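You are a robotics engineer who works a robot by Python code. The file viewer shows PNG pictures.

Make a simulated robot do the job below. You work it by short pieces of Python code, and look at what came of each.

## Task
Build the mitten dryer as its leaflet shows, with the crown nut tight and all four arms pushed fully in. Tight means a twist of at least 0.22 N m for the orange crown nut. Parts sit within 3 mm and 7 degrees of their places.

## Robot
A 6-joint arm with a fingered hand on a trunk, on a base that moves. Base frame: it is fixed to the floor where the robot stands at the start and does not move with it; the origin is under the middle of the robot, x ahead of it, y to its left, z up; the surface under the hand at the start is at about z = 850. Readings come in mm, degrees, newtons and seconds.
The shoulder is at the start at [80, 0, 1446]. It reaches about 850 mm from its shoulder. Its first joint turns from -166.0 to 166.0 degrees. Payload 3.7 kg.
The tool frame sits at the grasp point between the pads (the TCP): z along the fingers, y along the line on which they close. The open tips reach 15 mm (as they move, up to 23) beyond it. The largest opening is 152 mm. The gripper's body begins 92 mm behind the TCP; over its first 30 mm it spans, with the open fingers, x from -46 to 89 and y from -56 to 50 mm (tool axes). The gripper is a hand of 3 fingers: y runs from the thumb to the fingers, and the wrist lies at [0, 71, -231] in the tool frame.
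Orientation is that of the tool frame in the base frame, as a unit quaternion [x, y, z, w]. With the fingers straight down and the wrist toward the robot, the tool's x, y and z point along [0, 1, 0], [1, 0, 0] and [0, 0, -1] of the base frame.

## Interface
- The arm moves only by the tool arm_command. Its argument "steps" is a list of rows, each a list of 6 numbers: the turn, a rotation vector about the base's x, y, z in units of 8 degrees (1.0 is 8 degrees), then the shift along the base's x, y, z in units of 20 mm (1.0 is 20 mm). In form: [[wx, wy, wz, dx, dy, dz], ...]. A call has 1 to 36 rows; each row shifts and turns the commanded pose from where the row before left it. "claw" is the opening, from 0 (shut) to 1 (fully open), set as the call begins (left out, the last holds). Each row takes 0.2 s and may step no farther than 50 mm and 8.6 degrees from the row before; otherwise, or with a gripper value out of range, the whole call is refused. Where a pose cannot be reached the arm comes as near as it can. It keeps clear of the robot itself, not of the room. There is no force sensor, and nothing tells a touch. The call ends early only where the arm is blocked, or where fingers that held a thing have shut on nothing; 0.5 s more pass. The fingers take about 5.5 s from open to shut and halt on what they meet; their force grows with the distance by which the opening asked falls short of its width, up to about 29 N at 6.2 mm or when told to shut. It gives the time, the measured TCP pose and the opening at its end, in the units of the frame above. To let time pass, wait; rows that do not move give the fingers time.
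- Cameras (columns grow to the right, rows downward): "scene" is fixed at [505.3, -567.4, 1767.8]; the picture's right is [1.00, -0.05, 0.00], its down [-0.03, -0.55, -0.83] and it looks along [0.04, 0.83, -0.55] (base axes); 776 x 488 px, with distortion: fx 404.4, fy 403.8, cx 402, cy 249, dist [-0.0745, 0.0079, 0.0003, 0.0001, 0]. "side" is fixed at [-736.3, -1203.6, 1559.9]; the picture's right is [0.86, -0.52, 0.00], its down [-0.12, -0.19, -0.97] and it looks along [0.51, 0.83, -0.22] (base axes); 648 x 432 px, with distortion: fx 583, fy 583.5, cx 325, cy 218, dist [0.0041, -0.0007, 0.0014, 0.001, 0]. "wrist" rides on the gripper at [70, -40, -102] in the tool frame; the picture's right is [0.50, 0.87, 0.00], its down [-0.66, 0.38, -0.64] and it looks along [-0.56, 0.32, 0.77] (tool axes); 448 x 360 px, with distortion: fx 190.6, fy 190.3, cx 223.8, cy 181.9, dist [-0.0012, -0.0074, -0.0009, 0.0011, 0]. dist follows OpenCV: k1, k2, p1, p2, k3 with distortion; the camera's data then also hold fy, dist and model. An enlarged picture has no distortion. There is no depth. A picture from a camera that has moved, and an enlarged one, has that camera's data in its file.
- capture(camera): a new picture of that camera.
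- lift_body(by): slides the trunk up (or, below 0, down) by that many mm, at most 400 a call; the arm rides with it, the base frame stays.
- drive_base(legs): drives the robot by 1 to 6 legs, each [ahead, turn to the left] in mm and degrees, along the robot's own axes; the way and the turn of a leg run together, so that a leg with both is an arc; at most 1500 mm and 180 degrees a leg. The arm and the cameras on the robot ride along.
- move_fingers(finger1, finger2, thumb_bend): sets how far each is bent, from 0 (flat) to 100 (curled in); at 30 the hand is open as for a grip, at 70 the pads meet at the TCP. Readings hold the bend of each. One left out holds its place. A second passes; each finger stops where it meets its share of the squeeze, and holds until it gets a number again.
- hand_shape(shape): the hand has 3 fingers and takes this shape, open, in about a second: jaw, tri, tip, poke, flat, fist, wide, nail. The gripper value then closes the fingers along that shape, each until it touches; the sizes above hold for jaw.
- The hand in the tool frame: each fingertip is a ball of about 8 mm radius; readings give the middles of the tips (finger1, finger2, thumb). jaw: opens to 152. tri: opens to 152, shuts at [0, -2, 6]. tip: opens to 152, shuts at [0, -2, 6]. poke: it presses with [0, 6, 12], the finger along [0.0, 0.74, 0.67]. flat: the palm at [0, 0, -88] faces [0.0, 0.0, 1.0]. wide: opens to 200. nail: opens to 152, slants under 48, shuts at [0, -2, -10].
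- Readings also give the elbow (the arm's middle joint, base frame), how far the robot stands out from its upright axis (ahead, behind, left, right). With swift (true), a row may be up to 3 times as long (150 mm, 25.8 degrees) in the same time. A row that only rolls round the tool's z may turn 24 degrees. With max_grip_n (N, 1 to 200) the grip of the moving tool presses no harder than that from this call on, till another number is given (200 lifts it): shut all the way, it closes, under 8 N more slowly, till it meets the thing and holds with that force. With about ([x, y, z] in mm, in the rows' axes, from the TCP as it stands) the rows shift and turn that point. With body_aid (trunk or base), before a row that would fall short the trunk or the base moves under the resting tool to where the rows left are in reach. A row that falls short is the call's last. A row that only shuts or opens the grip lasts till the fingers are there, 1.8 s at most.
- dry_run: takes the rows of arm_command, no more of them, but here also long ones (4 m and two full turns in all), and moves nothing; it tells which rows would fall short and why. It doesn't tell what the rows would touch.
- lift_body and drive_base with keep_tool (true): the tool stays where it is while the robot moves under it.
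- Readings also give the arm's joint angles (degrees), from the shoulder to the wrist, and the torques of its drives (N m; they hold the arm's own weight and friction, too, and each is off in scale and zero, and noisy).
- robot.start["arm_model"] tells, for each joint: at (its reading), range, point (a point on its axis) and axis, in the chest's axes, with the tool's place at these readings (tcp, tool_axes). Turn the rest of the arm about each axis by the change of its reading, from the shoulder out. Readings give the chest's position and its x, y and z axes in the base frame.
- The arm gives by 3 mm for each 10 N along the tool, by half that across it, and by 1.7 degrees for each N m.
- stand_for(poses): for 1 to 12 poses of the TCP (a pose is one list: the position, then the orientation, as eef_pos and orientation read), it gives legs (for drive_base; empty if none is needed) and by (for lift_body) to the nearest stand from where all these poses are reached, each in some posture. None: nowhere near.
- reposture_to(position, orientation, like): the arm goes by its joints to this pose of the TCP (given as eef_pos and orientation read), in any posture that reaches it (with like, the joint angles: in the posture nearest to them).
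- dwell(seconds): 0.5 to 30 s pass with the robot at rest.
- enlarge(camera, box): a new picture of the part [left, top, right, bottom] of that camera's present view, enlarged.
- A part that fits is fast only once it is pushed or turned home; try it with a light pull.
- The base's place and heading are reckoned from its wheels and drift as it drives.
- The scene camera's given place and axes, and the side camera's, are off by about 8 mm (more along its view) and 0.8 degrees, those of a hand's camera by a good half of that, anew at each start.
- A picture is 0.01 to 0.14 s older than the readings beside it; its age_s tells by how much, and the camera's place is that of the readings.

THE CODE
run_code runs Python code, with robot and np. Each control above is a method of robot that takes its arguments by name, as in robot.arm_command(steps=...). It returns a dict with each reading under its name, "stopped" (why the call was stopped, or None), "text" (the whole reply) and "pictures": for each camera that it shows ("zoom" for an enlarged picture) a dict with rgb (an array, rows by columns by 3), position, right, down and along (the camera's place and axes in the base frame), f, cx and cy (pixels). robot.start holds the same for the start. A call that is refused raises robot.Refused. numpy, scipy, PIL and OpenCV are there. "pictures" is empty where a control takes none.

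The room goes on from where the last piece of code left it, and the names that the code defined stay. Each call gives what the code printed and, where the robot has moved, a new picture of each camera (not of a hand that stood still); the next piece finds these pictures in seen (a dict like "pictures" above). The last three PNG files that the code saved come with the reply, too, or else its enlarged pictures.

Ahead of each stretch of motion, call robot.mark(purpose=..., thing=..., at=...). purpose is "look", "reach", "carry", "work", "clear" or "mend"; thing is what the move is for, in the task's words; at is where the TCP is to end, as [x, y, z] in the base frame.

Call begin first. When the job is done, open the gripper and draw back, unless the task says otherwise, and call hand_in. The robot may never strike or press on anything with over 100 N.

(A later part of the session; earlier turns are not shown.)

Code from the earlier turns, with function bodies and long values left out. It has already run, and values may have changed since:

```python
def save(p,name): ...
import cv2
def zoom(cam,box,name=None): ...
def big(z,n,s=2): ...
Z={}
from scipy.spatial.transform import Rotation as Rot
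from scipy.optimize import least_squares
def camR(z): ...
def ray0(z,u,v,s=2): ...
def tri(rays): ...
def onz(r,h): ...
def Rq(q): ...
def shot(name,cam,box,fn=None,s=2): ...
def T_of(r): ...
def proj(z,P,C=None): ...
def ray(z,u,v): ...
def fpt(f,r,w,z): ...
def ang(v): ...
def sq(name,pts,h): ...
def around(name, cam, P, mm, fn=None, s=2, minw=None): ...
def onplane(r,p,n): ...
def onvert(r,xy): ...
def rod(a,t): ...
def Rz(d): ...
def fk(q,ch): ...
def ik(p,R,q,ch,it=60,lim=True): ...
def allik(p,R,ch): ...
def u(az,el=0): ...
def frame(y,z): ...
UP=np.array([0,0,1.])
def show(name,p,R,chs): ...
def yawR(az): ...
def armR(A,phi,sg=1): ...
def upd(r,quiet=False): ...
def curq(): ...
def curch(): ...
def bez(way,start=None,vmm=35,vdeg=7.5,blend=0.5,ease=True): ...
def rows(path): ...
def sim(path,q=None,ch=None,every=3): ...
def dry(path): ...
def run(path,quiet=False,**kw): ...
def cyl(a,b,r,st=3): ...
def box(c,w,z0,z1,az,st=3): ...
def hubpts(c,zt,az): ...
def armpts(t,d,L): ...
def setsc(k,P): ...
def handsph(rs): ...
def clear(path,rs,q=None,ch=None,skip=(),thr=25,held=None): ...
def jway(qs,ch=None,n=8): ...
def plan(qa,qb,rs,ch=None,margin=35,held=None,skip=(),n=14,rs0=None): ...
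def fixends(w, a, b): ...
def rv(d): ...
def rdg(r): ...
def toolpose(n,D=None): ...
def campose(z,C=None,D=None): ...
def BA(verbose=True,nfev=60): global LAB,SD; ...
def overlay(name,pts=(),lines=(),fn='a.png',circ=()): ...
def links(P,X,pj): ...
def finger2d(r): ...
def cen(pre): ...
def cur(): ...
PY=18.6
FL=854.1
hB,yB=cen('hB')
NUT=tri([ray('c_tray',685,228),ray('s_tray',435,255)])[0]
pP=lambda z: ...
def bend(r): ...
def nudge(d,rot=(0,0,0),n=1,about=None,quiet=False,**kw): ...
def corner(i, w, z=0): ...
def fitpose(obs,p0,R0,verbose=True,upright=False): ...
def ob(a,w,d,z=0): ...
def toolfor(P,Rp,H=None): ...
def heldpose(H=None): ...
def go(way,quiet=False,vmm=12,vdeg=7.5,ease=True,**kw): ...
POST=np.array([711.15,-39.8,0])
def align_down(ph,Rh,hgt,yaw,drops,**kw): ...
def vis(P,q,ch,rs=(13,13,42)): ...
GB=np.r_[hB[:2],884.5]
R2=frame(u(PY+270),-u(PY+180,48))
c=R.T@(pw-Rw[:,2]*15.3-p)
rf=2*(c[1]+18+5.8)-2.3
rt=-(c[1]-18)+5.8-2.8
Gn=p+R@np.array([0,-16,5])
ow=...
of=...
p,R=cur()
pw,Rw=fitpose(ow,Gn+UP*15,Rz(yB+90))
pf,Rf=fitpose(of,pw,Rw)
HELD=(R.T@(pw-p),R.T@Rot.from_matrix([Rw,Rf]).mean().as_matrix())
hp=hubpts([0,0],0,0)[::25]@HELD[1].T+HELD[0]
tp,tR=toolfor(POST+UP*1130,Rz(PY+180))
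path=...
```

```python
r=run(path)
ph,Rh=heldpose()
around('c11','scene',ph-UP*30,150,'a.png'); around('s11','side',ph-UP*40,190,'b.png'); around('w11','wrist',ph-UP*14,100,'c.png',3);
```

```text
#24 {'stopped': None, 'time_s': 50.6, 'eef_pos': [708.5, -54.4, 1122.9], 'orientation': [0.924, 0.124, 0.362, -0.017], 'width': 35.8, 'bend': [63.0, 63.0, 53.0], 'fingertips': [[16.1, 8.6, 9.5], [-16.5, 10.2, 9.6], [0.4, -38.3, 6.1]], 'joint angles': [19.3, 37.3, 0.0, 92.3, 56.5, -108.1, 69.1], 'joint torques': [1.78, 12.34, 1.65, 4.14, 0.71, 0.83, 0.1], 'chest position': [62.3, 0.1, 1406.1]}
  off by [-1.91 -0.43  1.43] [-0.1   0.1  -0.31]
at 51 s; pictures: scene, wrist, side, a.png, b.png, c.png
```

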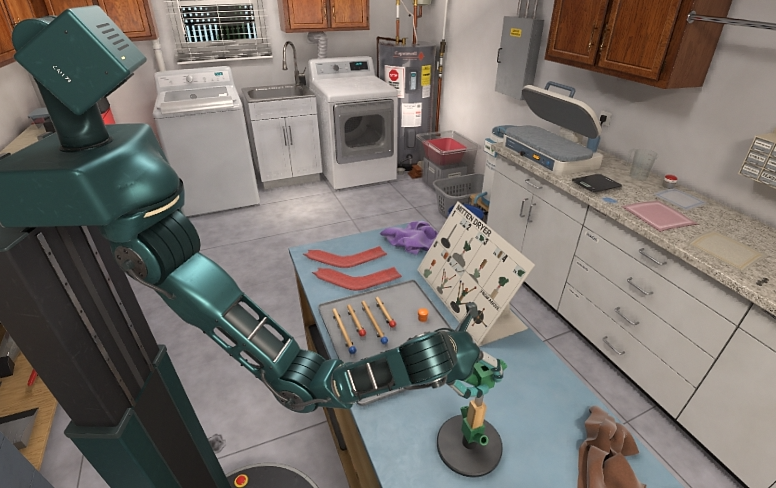

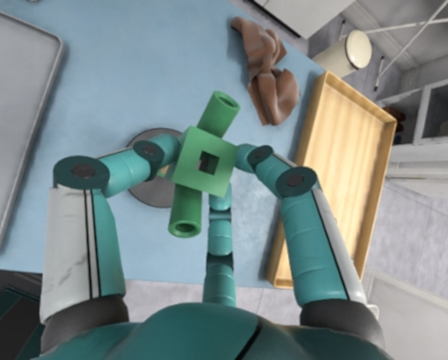

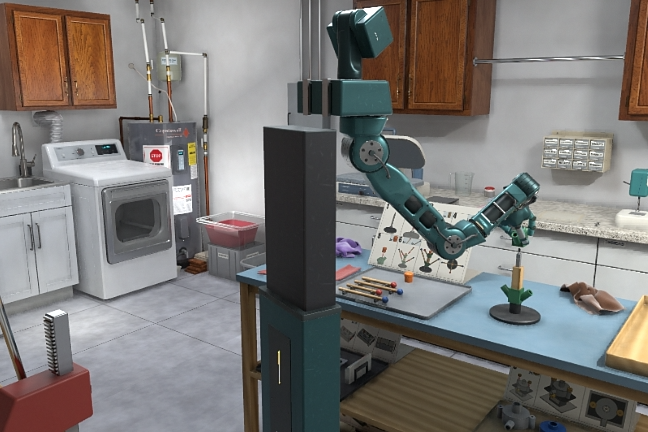

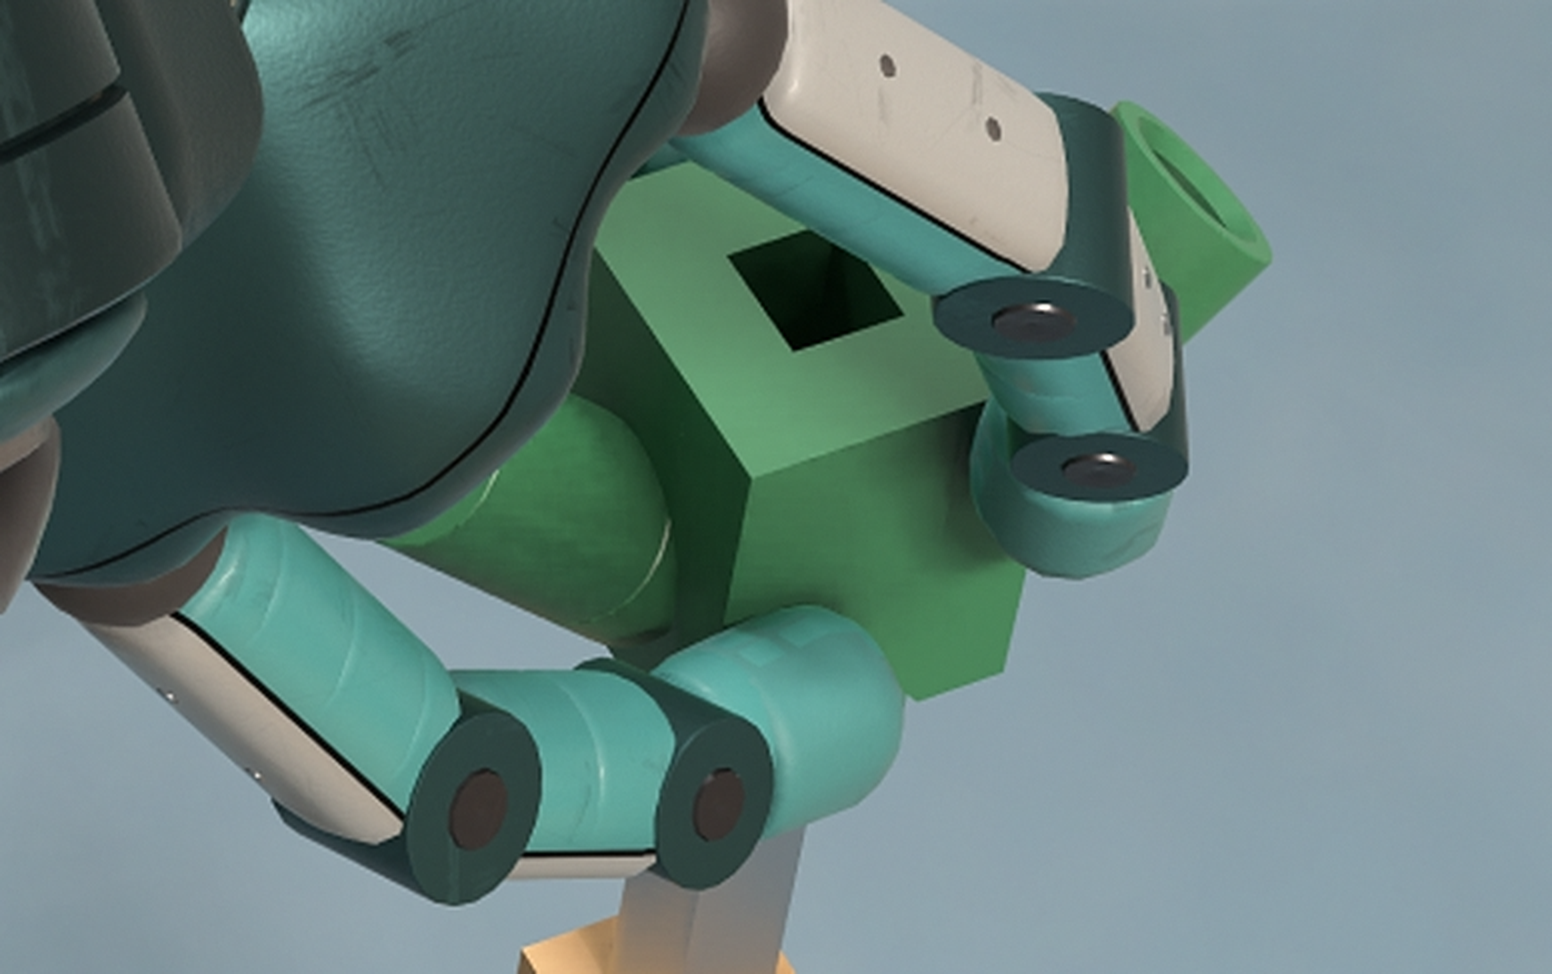

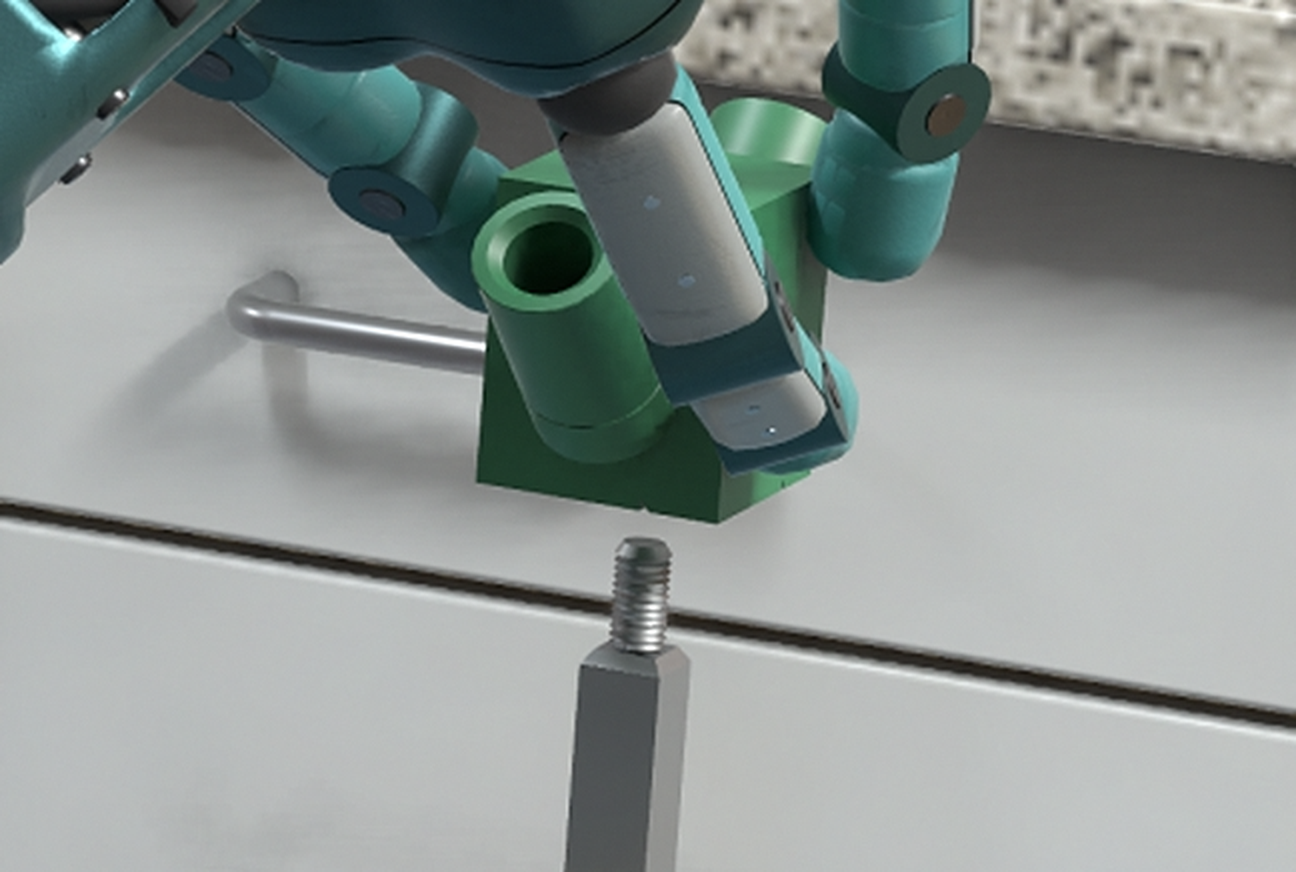

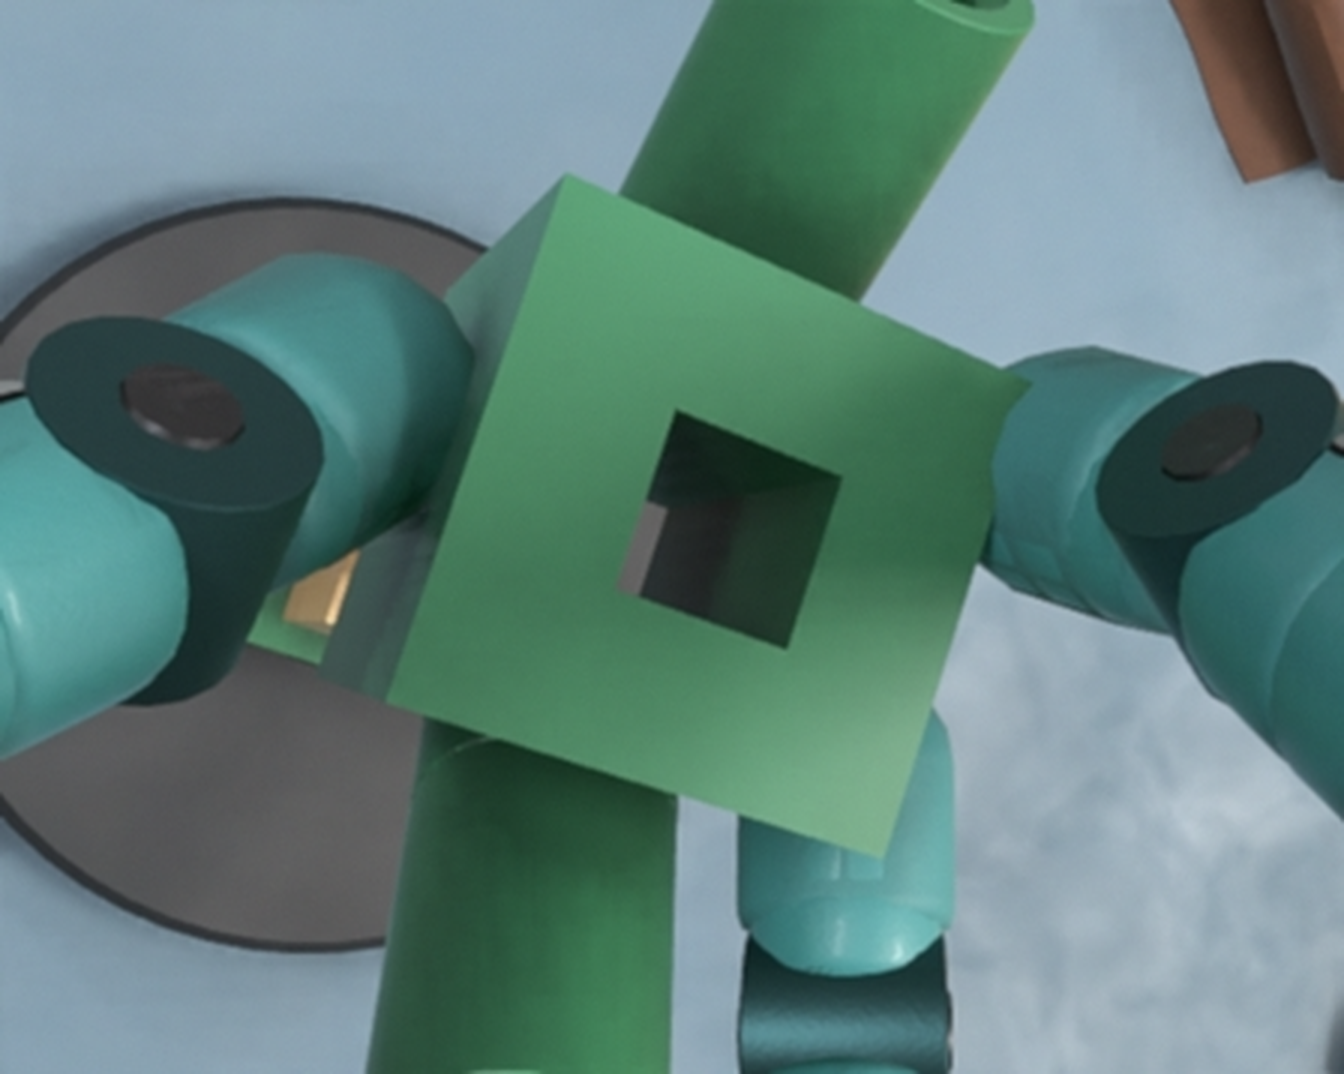

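```python
of=ob('c11',36,{4:(751,478)})+ob('c11',12.5,{1:(727,256),4:(794,352),3:(905,315)})+ob('c11',36,{3:(1003,671)},-45.8)+ob('s11',36,{1:(501,179)})+ob('s11',36,{1:(476,482),4:(718,524),3:(809,474)},-45.8)
ph,Rh=fitpose(of,*heldpose())
ow=ob('w11',36,{1:(385,703),2:(567,173),3:(1034,382),4:(882,860)})+ob('w11',12.5,{2:(677,408),3:(843,476),4:(787,650)})+ob('w11',36,{1:(316,679),2:(446,291)},-45.8)
pw,Rw=fitpose(ow,*heldpose())
assert np.linalg.norm(pw-ph)<2.5
Rh=Rot.from_matrix([Rw,Rh]).mean().as_matrix()
r=align_down(ph,Rh,45.8,PY+179.7,(2,6,12,18,23,27,31,35,40))
ph,Rh=heldpose()
around('c11','scene',ph-UP*30,150,'a.png'); around('s11','side',ph-UP*40,190,'b.png');
```

```text
pose [ 710.12  -39.76 1130.52] yaw -161.40 axis tilt [ 0.13 -0.28] rms 0.64 sd [0.09 0.12 0.11 0.17 0.15 0.24]
pose [ 709.2   -40.22 1131.77] yaw -161.55 axis tilt [ 0.16 -0.21] rms 0.71 sd [0.07 0.07 0.23 0.14 0.14 0.12]
shift [ 1.15 -0.24  0.  ] turn [-0.25 -0.15 -0.22] bottom 1084.724560966786
#25 {'stopped': None, 'time_s': 52.8, 'eef_pos': [711.3, -54.6, 1084.0], 'orientation': [0.924, 0.123, 0.362, -0.017], 'width': 35.8, 'bend': [63.0, 63.0, 53.0], 'fingertips': [[16.1, 8.6, 9.5], [-16.5, 10.2, 9.6], [0.4, -38.3, 6.1]], 'joint angles': [19.2, 34.4, 0.0, 88.6, 54.8, -104.2, 63.5], 'joint torques': [1.94, 12.47, 1.69, 3.55, 0.72, 0.85, 0.01], 'chest position': [62.2, -0.3, 1406.1]}
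  off by [ 1.42 -0.3   1.4 ] [0.26 0.13 0.11]
at 53 s; pictures: scene, wrist, side, a.png, b.png
```

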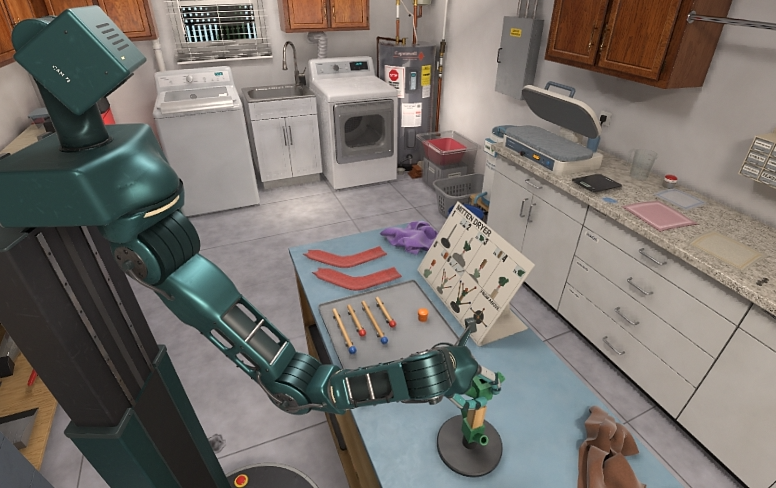

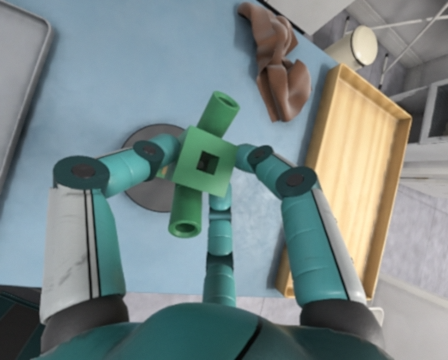

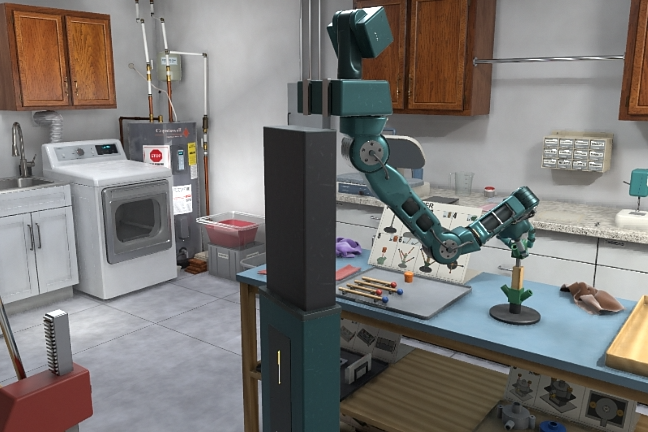

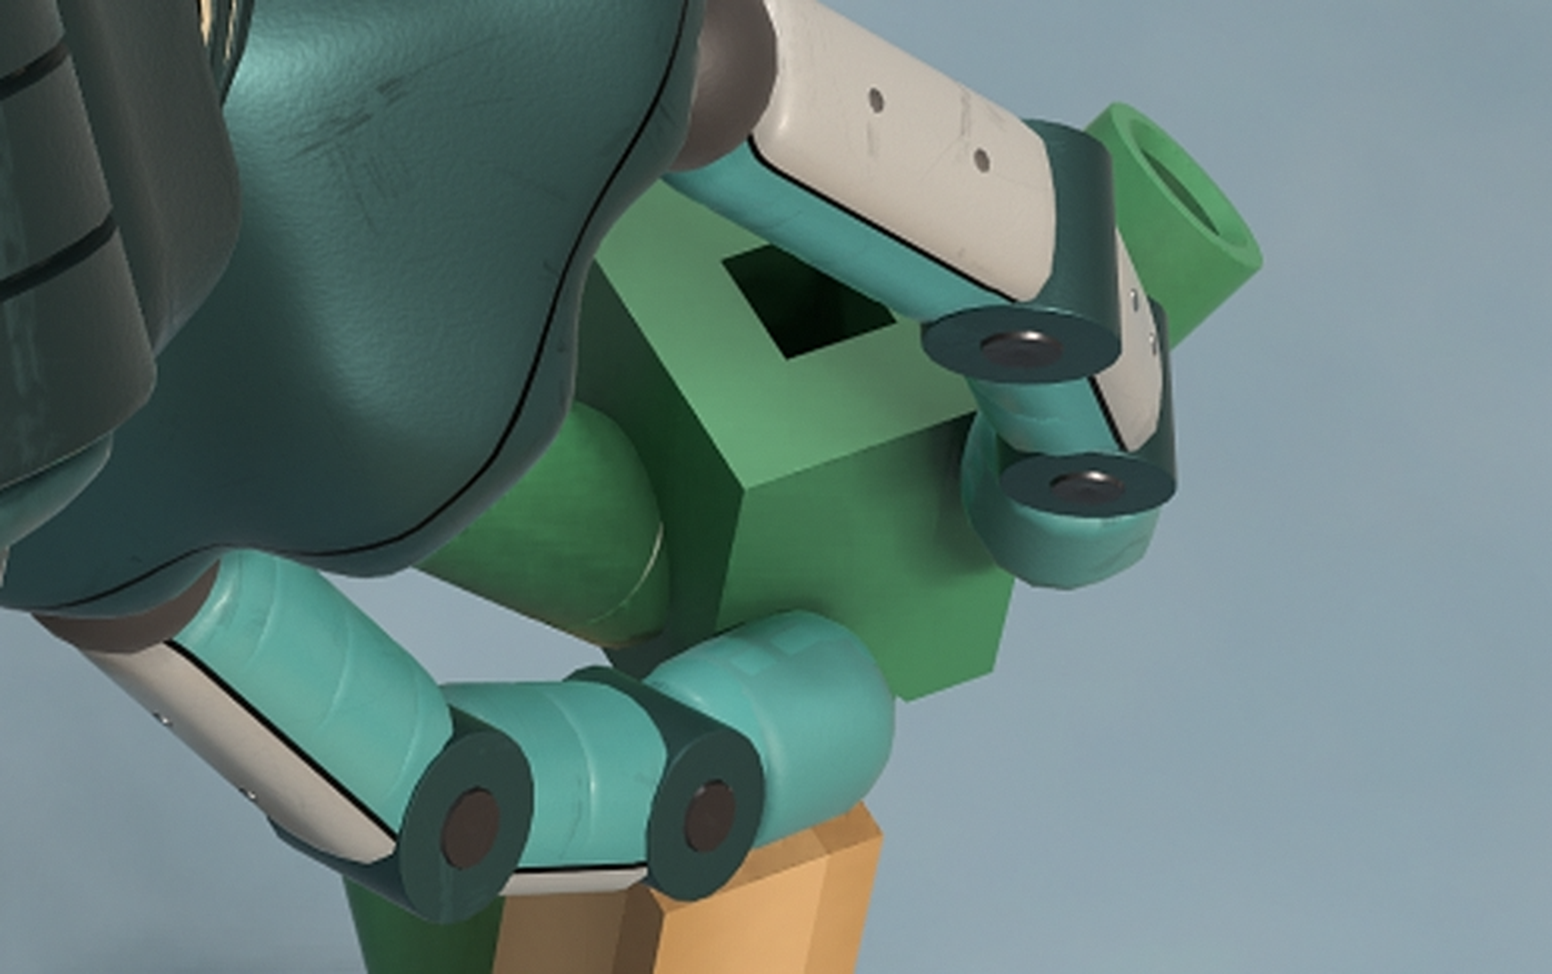

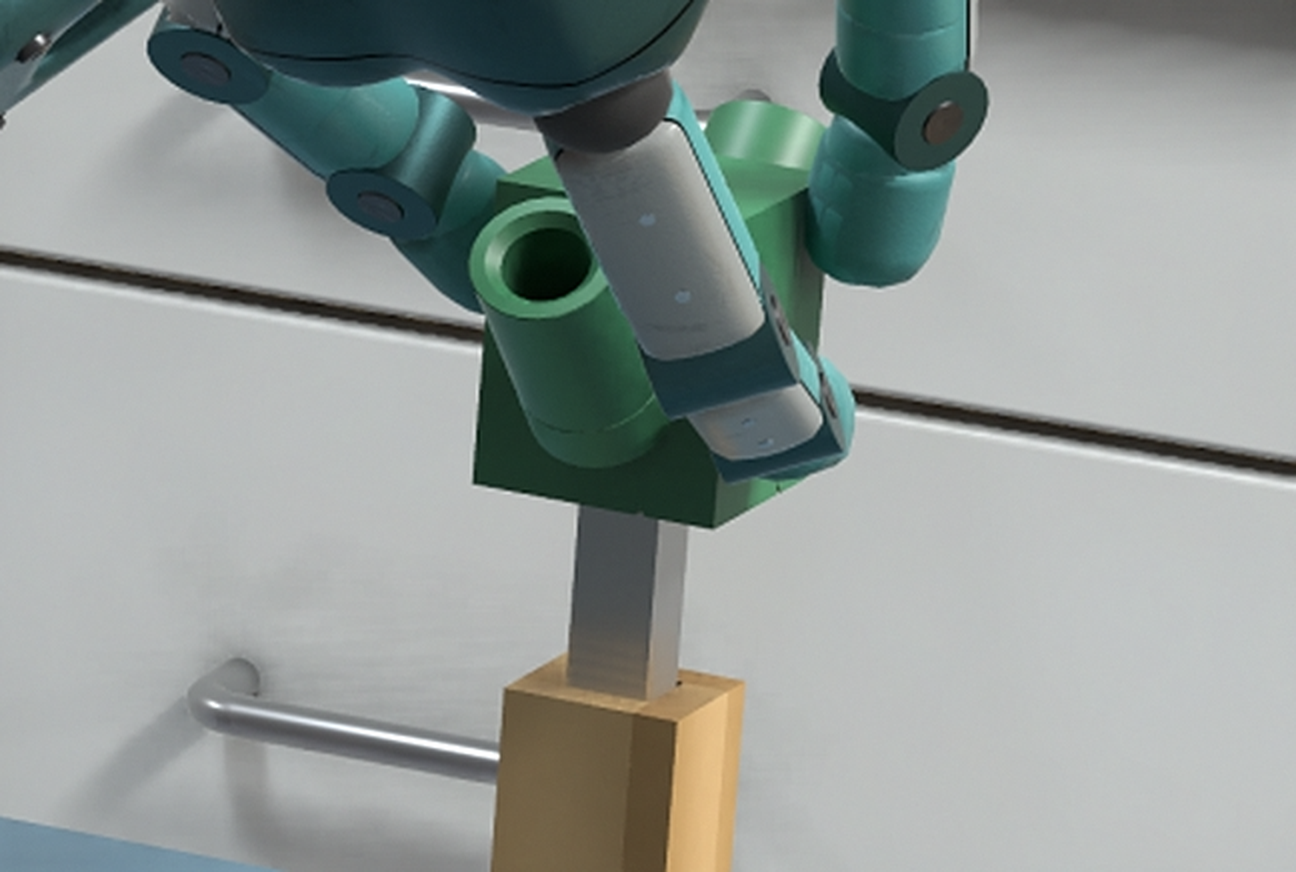

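```python
around('cn','scene',NUT-UP*8,100,'a.png'); around('sn','side',NUT-UP*8,120,'b.png')
of=ob('c11',36,{4:(744,490)})+ob('c11',12.5,{1:(721,261),4:(787,360),3:(897,323)})+ob('c11',36,{3:(992,671)},-45.8)+ob('s11',36,{1:(498,180)})+ob('s11',36,{1:(472,484),4:(714,529)},-45.8)
ph,Rh=fitpose(of,*heldpose()); d=ph[2]-45.8-1015.3
p,R=cur(); r=run([(p-UP*d*t,R) for t in(0,.17,.42,.67,.85,.95,1)])
around('s11','side',POST+UP*1030,190,'c.png');
```

```text
pose [ 711.94  -40.23 1092.04] yaw -161.53 axis tilt [ 0.55 -0.32] rms 0.35 sd [0.1  0.12 0.13 0.17 0.17 0.25]
#26 {'stopped': None, 'time_s': 54.5, 'eef_pos': [711.0, -54.2, 1052.8], 'orientation': [0.924, 0.124, 0.361, -0.019], 'width': 35.9, 'bend': [63.0, 64.0, 54.0], 'fingertips': [[14.5, 8.5, 11.1], [-14.8, 8.8, 9.8], [-0.4, -39.4, 7.9]], 'joint angles': [19.3, 32.4, 0.0, 85.0, 53.9, -101.0, 58.8], 'joint torques': [1.76, 10.79, 1.8, 3.62, 0.4, 0.57, 0.27], 'chest position': [60.3, -0.0, 1406.1]}
  off by [-0.94 -0.03 -0.28] [0.11 0.06 0.11]
at 54 s; pictures: scene, wrist, side, a.png, b.png, c.png
```

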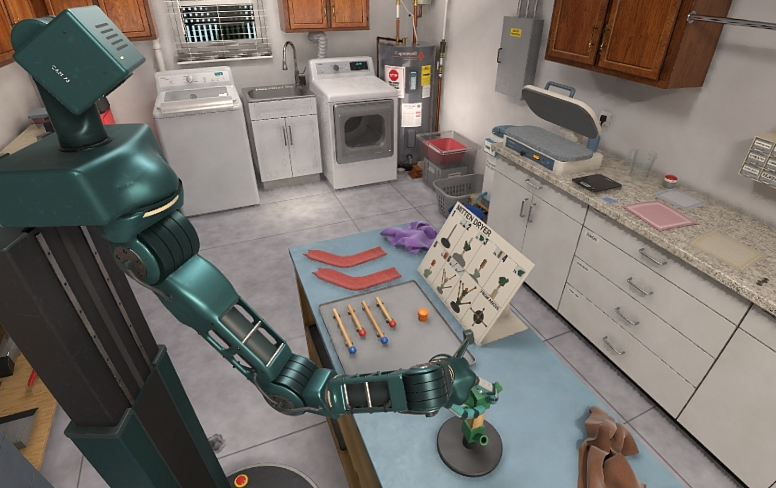

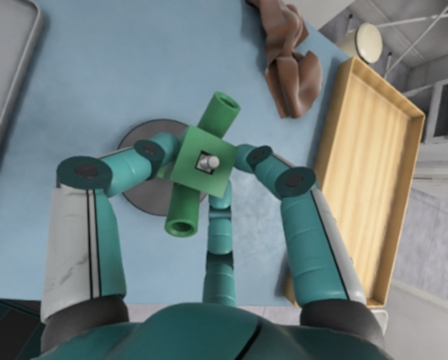

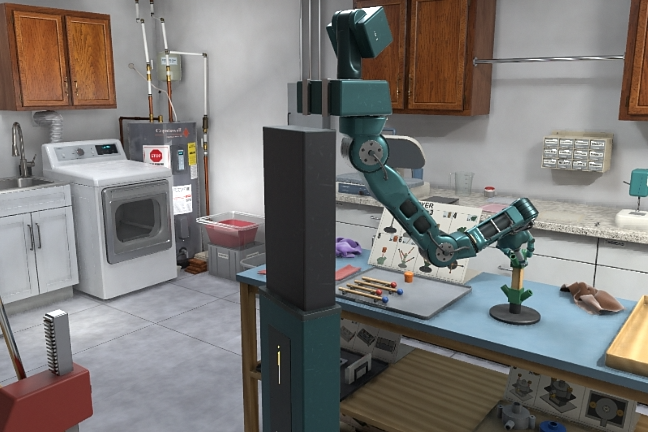

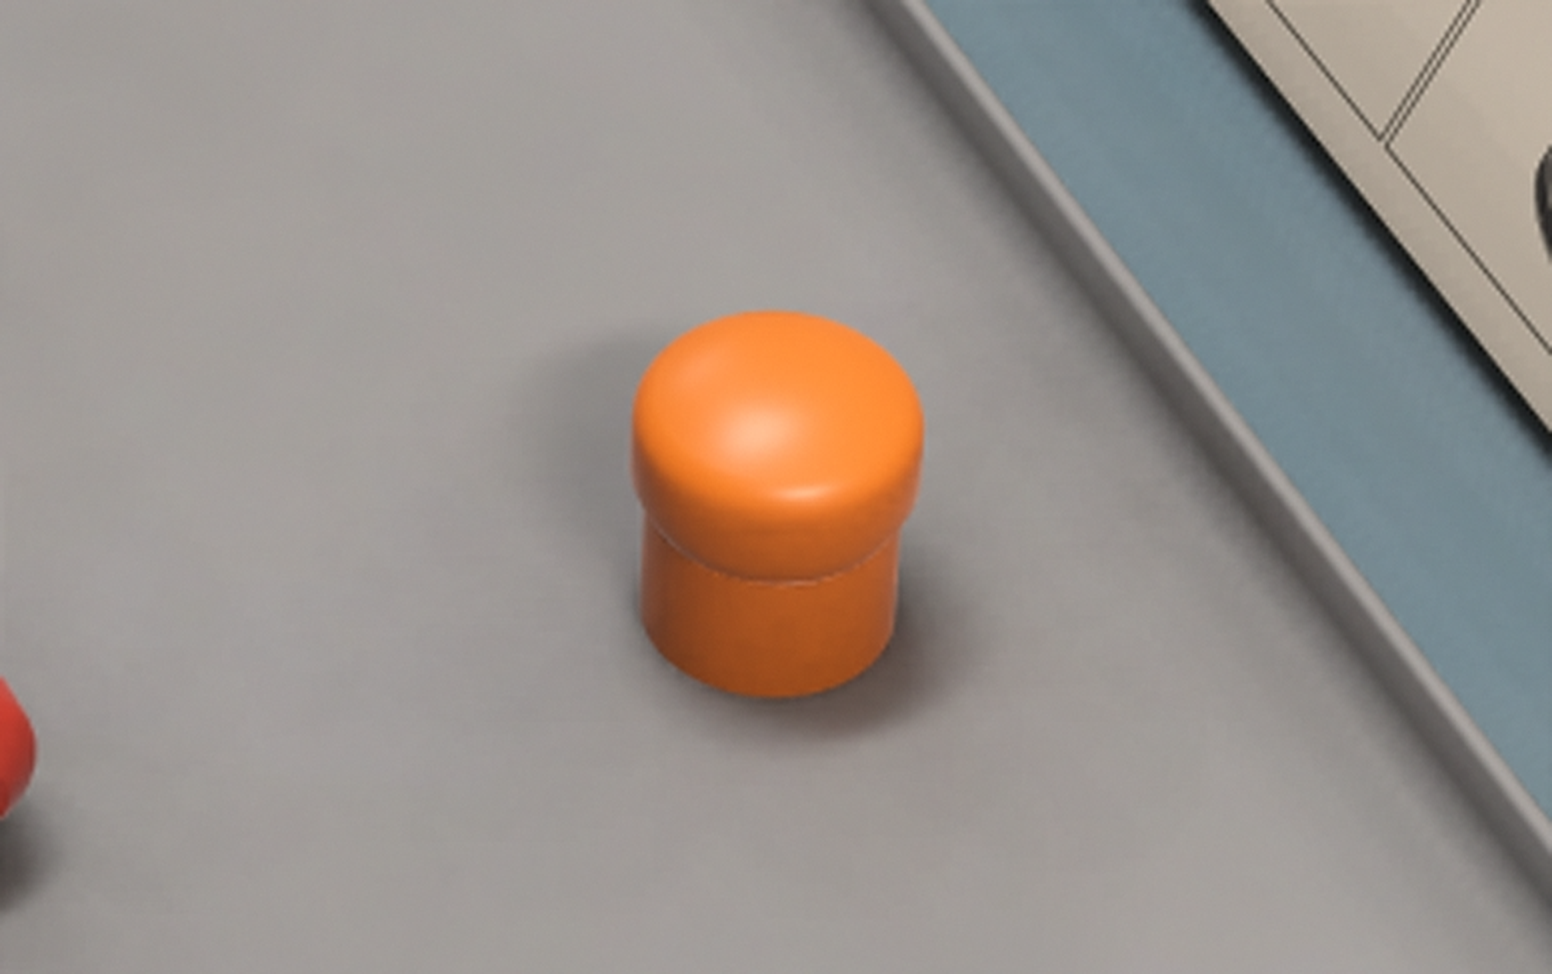

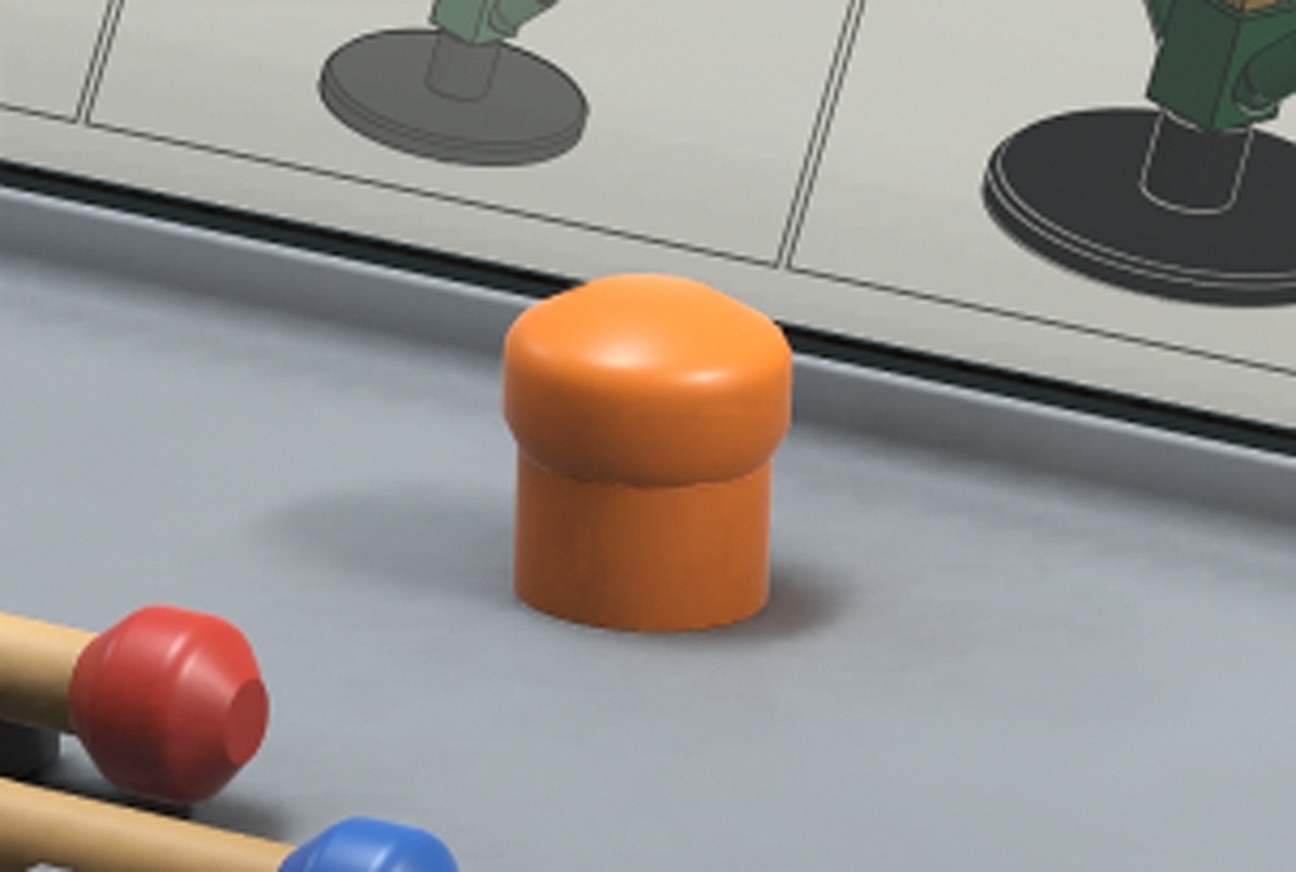

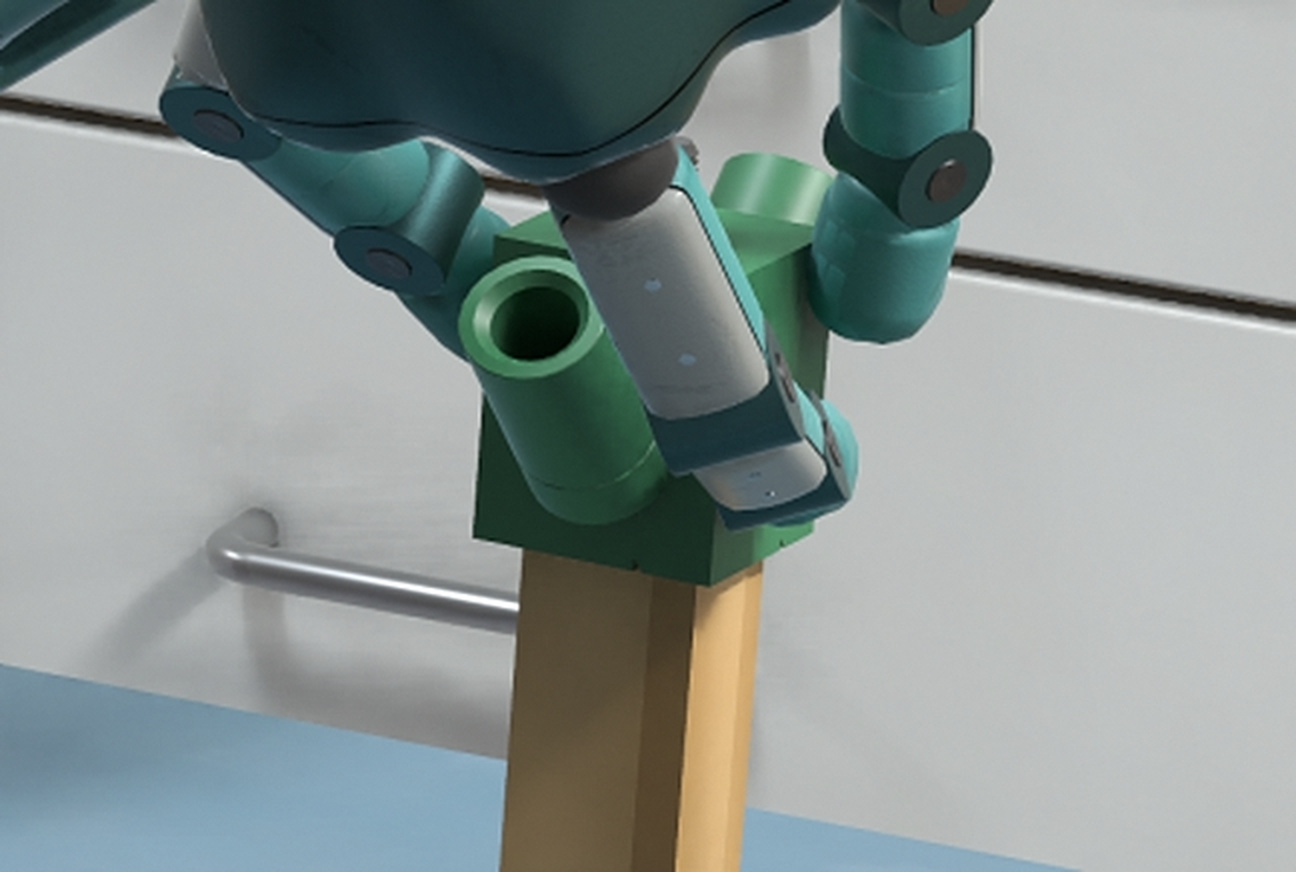

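```python
setsc('hub2',hubpts(POST,1061.3,PY))
def omask(z):
    a=z['rgb'].astype(float)+4; R_,G_,B_=a[...,0],a[...,1],a[...,2]
    return ((R_-B_)/R_>.55)&(G_/R_<.63)&(G_/R_>.3)&(R_>50)
def contour_rays(z,m,step=3):
    m=cv2.morphologyEx(m.astype(np.uint8),cv2.MORPH_OPEN,np.ones((3,3),np.uint8)); m=cv2.resize(m*255,None,fx=z['s'],fy=z['s'],interpolation=cv2.INTER_LINEAR)>127
    cs=[c for c in cv2.findContours(m.astype(np.uint8),cv2.RETR_EXTERNAL,cv2.CHAIN_APPROX_NONE)[0] if cv2.contourArea(c)>300]
    if not cs: return None
    uv=np.vstack([c[::step,0] for c in cs]).astype(float); o,R=campose(z); q=(uv+.5)/z['s']-.5
    d=np.c_[(q[:,0]-z['cx'])/z['f'],(q[:,1]-z['cy'])/z['f'],np.ones(len(q))]@R.T
    return o,d/np.linalg.norm(d,axis=1)[:,None]
def polysdf(Q,V):
    A=V[:-1];E=V[1:]-A; W=Q[...,None,:]-A; t=np.clip((W*E).sum(-1)/(E*E).sum(-1),0,1); d=np.linalg.norm(W-t[...,None]*E,axis=-1).min(-1)
    ins=(Q[...,1]>V[0,1])&(Q[...,1]<V[-1,1])&(Q[...,0]<np.interp(Q[...,1],V[1:-1,1],V[1:-1,0])); return np.where(ins,-d,d)
NP=np.array([[0,0],[15,0],[15,17.5],[17,20.5],[17,29],[15.5,32],[6,37.5],[0,38.]])
def raydist(o,D,b,ax,V,span=26,mid=19):
    t0=(b+ax*mid-o)@D.T; P=o+D[:,None,:]*(t0[:,None]+np.linspace(-span,span,53))[...,None]-b; h=P@ax; r=np.linalg.norm(P-h[...,None]*ax,axis=-1)
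    return polysdf(np.stack([r,h],-1),V).min(1)
def fitnut(names,b0,tilt=True,verbose=True):
    RR=[contour_rays(Z[n],omask(Z[n]),8) for n in names]; RR=[r for r in RR if r is not None]
    def res(x):
        ax=rv([x[3],x[4],0])[:,2]; return np.concatenate([raydist(o,D,b0+x[:3],ax,NP) for o,D in RR]+[x[3:]*(.02 if tilt else 5)])
    x=np.zeros(5)
    for fs in(1.5,.5,.2): s=least_squares(res,x,loss='cauchy',f_scale=fs,diff_step=None,max_nfev=20); x=s.x
    ax=rv([x[3],x[4],0])[:,2]
    if verbose: print('nut bottom',b0+x[:3],'tilt',np.degrees(ax[:2]),'inliers',(np.abs(s.fun)<.4).sum(),'of',len(s.fun),'med %.2f'%np.median(s.fun[np.abs(s.fun)<.6]))
    return b0+x[:3],ax
def nutlines(b,ax):
    e1=np.cross(ax,[1,0,0]);e1/=np.linalg.norm(e1);e2=np.cross(ax,e1); return [[b+ax*h+r*(np.cos(t)*e1+np.sin(t)*e2) for t in np.linspace(0,2*np.pi,50)] for r,h in NP[1:-1]]
nb,nax=fitnut(['cn','sn'],np.r_[NUT[:2],FL])
overlay('sn',lines=nutlines(nb,nax),fn='a.png')
RN=yawR(240); pN=np.r_[nb[:2],FL+31.5]
for h in(1230,1250,1270,1290): print(h,allik(pN,RN,(61,0,h,0)),allik(pN+UP*45,RN,(61,0,h,0)))
p,R=cur(); path=bez([(p+np.array([-12,-4,70]),R),(pN+UP*205,RN)],vmm=35,blend=.35); sim(path); clear(path,(36,36,51),thr=45); dry(path)
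```

```text
nut bottom [640.02 398.74 853.87] tilt [1.29 1.3 ] inliers 174 of 445 med -0.05
1230 [array([-36.04,  59.24,  45.02,  16.4 , -67.64, 154.82])] [array([-36.04,  61.62,  49.69,  15.73, -74.42, 156.88])]
1250 [array([-36.04,  58.68,  41.88,  16.88, -64.1 , 153.66])] [array([-36.04,  60.39,  47.97,  15.98, -71.58, 156.04])]
1270 [array([-36.04,  58.57,  37.78,  17.54, -60.07, 152.25])] [array([-36.04,  59.43,  45.69,  16.31, -68.47, 155.08])]
1290 [array([-36.04,  59.18,  32.1 ,  18.53, -55.25, 150.39]), array([ -36.05,   59.23,   31.98, -161.45,   55.18,  -29.63])] [array([-36.04,  58.78,  42.74,  16.75, -65.02, 153.97])]
0 [ 711.  -56. 1052.] [  19.   32.   85.   54. -101.   59.] e0.0 dq0 elb [ 341.  -70. 1137.] wr [ 575. -153. 1226.]
3 [ 698.  -38. 1111.] [  17.   35.   96.   55. -107.   73.] e0.0 dq9 elb [ 353.  -66. 1145.] wr [ 565. -132. 1288.]
6 [ 684.   61. 1113.] [   2.   34.  102.   45. -103.   97.] e0.0 dq7 elb [ 361.  -10. 1143.] wr [ 566.  -18. 1309.]
9 [ 671.  161. 1107.] [-12.  37.  98.  33. -98. 117.] e0.0 dq6 elb [ 370.   49. 1156.] wr [ 574.   92. 1317.]
12 [ 658.  261. 1100.] [-24.  44.  85.  24. -90. 135.] e0.0 dq6 elb [ 379.  106. 1184.] wr [ 586.  198. 1321.]
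15 [ 645.  360. 1093.] [-33.  55.  62.  17. -79. 151.] e0.0 dq9 elb [ 390.  163. 1237.] wr [ 599.  300. 1322.]
17 [ 640.  399. 1091.] [-36.  61.  48.  16. -72. 156.] e0.0 dq5 elb [ 395.  185. 1270.] wr [ 605.  337. 1321.]
clear: {'post': (21.5, 'th', 0), 'spacer': (18.2, 'f2', 0), 'hub2': (8.5, 'f2', 0)}
dry: every row is in reach
fingertips at the last pose, as now bent (base frame): [[650.0, 385.0, 1079.0], [624.0, 400.0, 1080.0], [660.0, 434.0, 1083.0]]
at 54 s; pictures: scene, wrist, side, a.png
```

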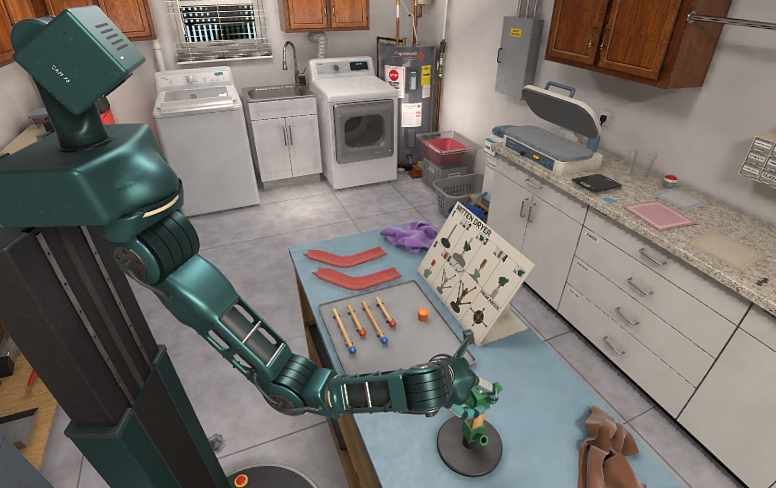

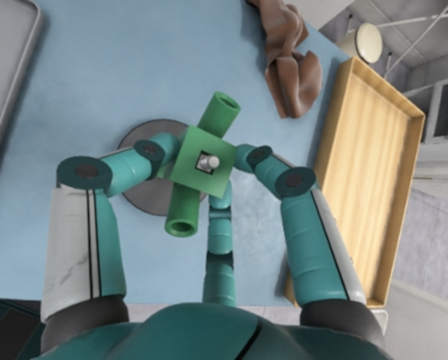

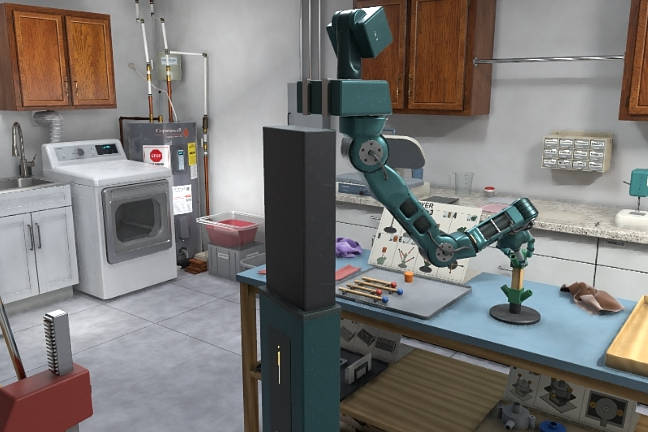

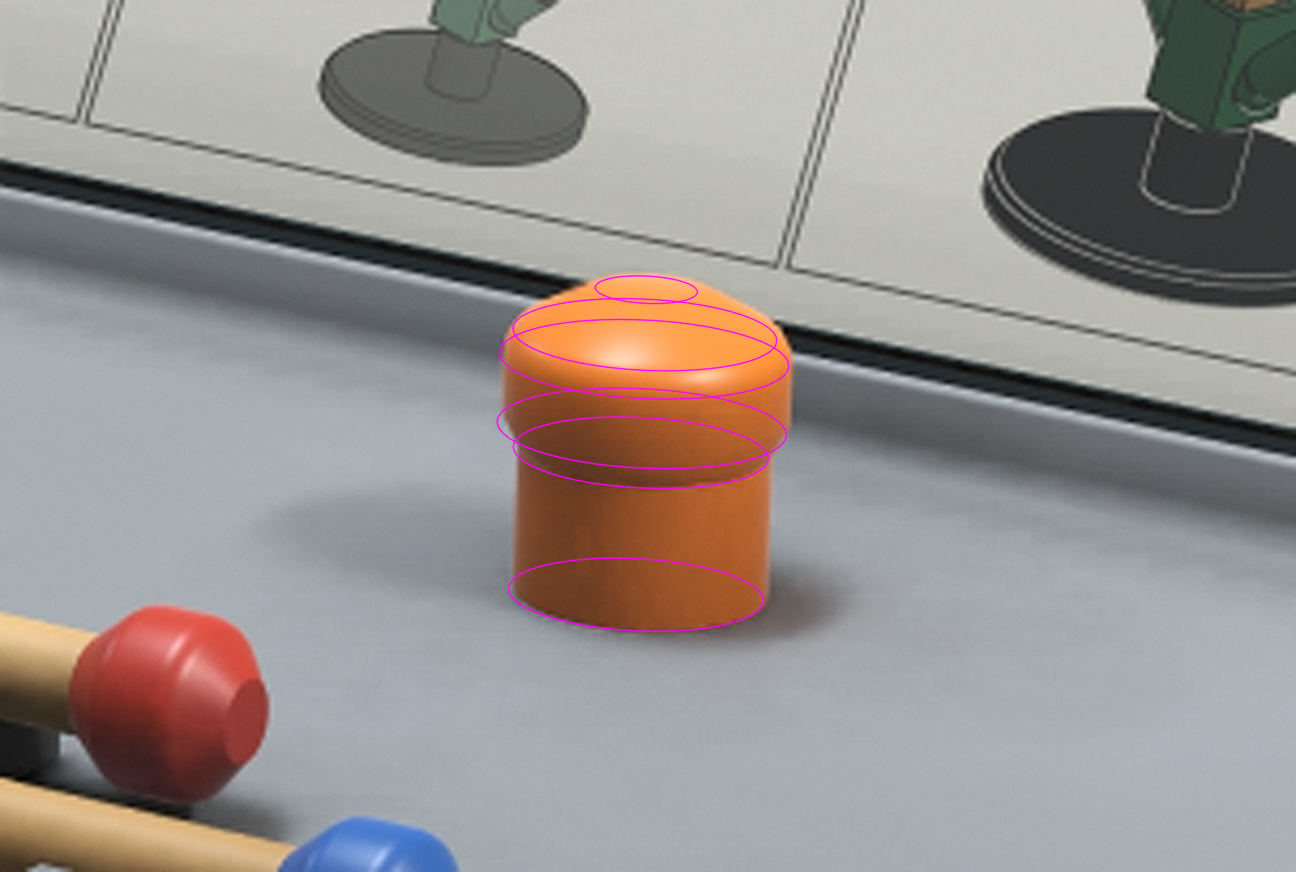

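```python
from scipy.ndimage import map_coordinates, gaussian_filter1d, gaussian_filter
def rings(b,ax,V,n=48):
    e1=np.cross(ax,[.8,.36,.48]);e1/=np.linalg.norm(e1);e2=np.cross(ax,e1); t=np.linspace(0,2*np.pi,n+1)[:,None]
    return [b+ax*h+r*(np.cos(t)*e1+np.sin(t)*e2) for r,h in V[1:-1]]
def is_orange(c): return (c[:,0]>1.25*c[:,1])&(c[:,1]>1.08*c[:,2])&(c[:,0]>45)
def edges(z,b,ax,V,test,mm,npts=160):
    H,W=z['rgb'].shape[:2]; s=z['s']; m=np.zeros((H*s,W*s),np.uint8); RG=[proj(z,r) for r in rings(b,ax,V)]
    for A,B in zip(RG[:-1],RG[1:]): cv2.fillConvexPoly(m,cv2.convexHull(np.round(np.vstack([A,B])).astype(np.int32)),1)
    cs=cv2.findContours(m,cv2.RETR_EXTERNAL,cv2.CHAIN_APPROX_NONE)[0]
    if not cs: return None
    c=gaussian_filter1d(max(cs,key=len)[:,0].astype(float),4,axis=0,mode='wrap'); t=np.roll(c,-1,0)-np.roll(c,1,0); n=np.c_[-t[:,1],t[:,0]]; n/=np.linalg.norm(n,axis=1)[:,None]+1e-9
    if ((c-c.mean(0))*n).sum()<0: n=-n
    i=np.linspace(0,len(c)-1,npts).astype(int); c=(c[i]+.5)/s-.5; n=n[i]
    o,R=campose(z); px=z['f']/((b+ax*min(19,V[-1,1]/2)-o)@R[:,2]); L=max(3,mm*px); k=np.arange(-L-3,L+3.01,.25)
    if '_sm' not in z: z['_sm']=gaussian_filter(z['rgb'].astype(float),(.7,.7,0))
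    P=c[:,None,:]+n[:,None,:]*k[None,:,None]; ok=(P.min((1,2))>1)&(P[...,0].max(1)<W-2)&(P[...,1].max(1)<H-2)
    I=np.stack([map_coordinates(z['_sm'][...,j],[P[...,1],P[...,0]],order=1,mode='nearest') for j in range(3)],-1)
    g=np.linalg.norm(gaussian_filter1d(I,3,axis=1,order=1),axis=-1); T=test(I.reshape(-1,3)).reshape(g.shape)
    g=g*np.roll(T,11,1)*~np.roll(T,-11,1); g[:,:12]=0; g[:,-12:]=0; j=g.argmax(1); ar=np.arange(len(c)); ok&=g[ar,j]>1.5
    q=P[ar,j][ok]
    if len(q)<5: return None
    d=np.c_[(q[:,0]-z['cx'])/z['f'],(q[:,1]-z['cy'])/z['f'],np.ones(len(q))]@R.T
    return o,d/np.linalg.norm(d,axis=1)[:,None]
def fitnut(names,b0,ax0=UP,tilt=True,verbose=True,wide=3):
    x=np.r_[b0,np.degrees(ax0[:2])]; A=lambda x:np.r_[np.radians(x[3:]),np.sqrt(1-(np.radians(x[3:])**2).sum())]
    for mm,fs in((wide,1.),(1.5,.4),(.8,.2)):
        RR=[edges(Z[n],x[:3],A(x),NP,is_orange,mm,110) for n in names]; RR=[r for r in RR if r is not None]
        s=least_squares(lambda x:np.concatenate([raydist(o,D,x[:3],A(x),NP) for o,D in RR]+[x[3:]*(.02 if tilt else 5),(x[:3]-b0)*.01]),x,loss='cauchy',f_scale=fs,max_nfev=12); x=s.x
    if verbose: print('nut bottom',x[:3],'tilt',x[3:],'inliers',(np.abs(s.fun)<.35).sum(),'of',[len(r[1]) for r in RR],'med %.2f'%np.median(s.fun))
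    return x[:3],A(x)
nb,nax=fitnut(['cn','sn'],np.r_[NUT[:2],FL])
overlay('sn',lines=nutlines(nb,nax),fn='a.png');
```

```text
nut bottom [640.54 398.39 854.69] tilt [-0.23  0.32] inliers 178 of [110, 110] med 0.03
at 54 s; pictures: a.png
```

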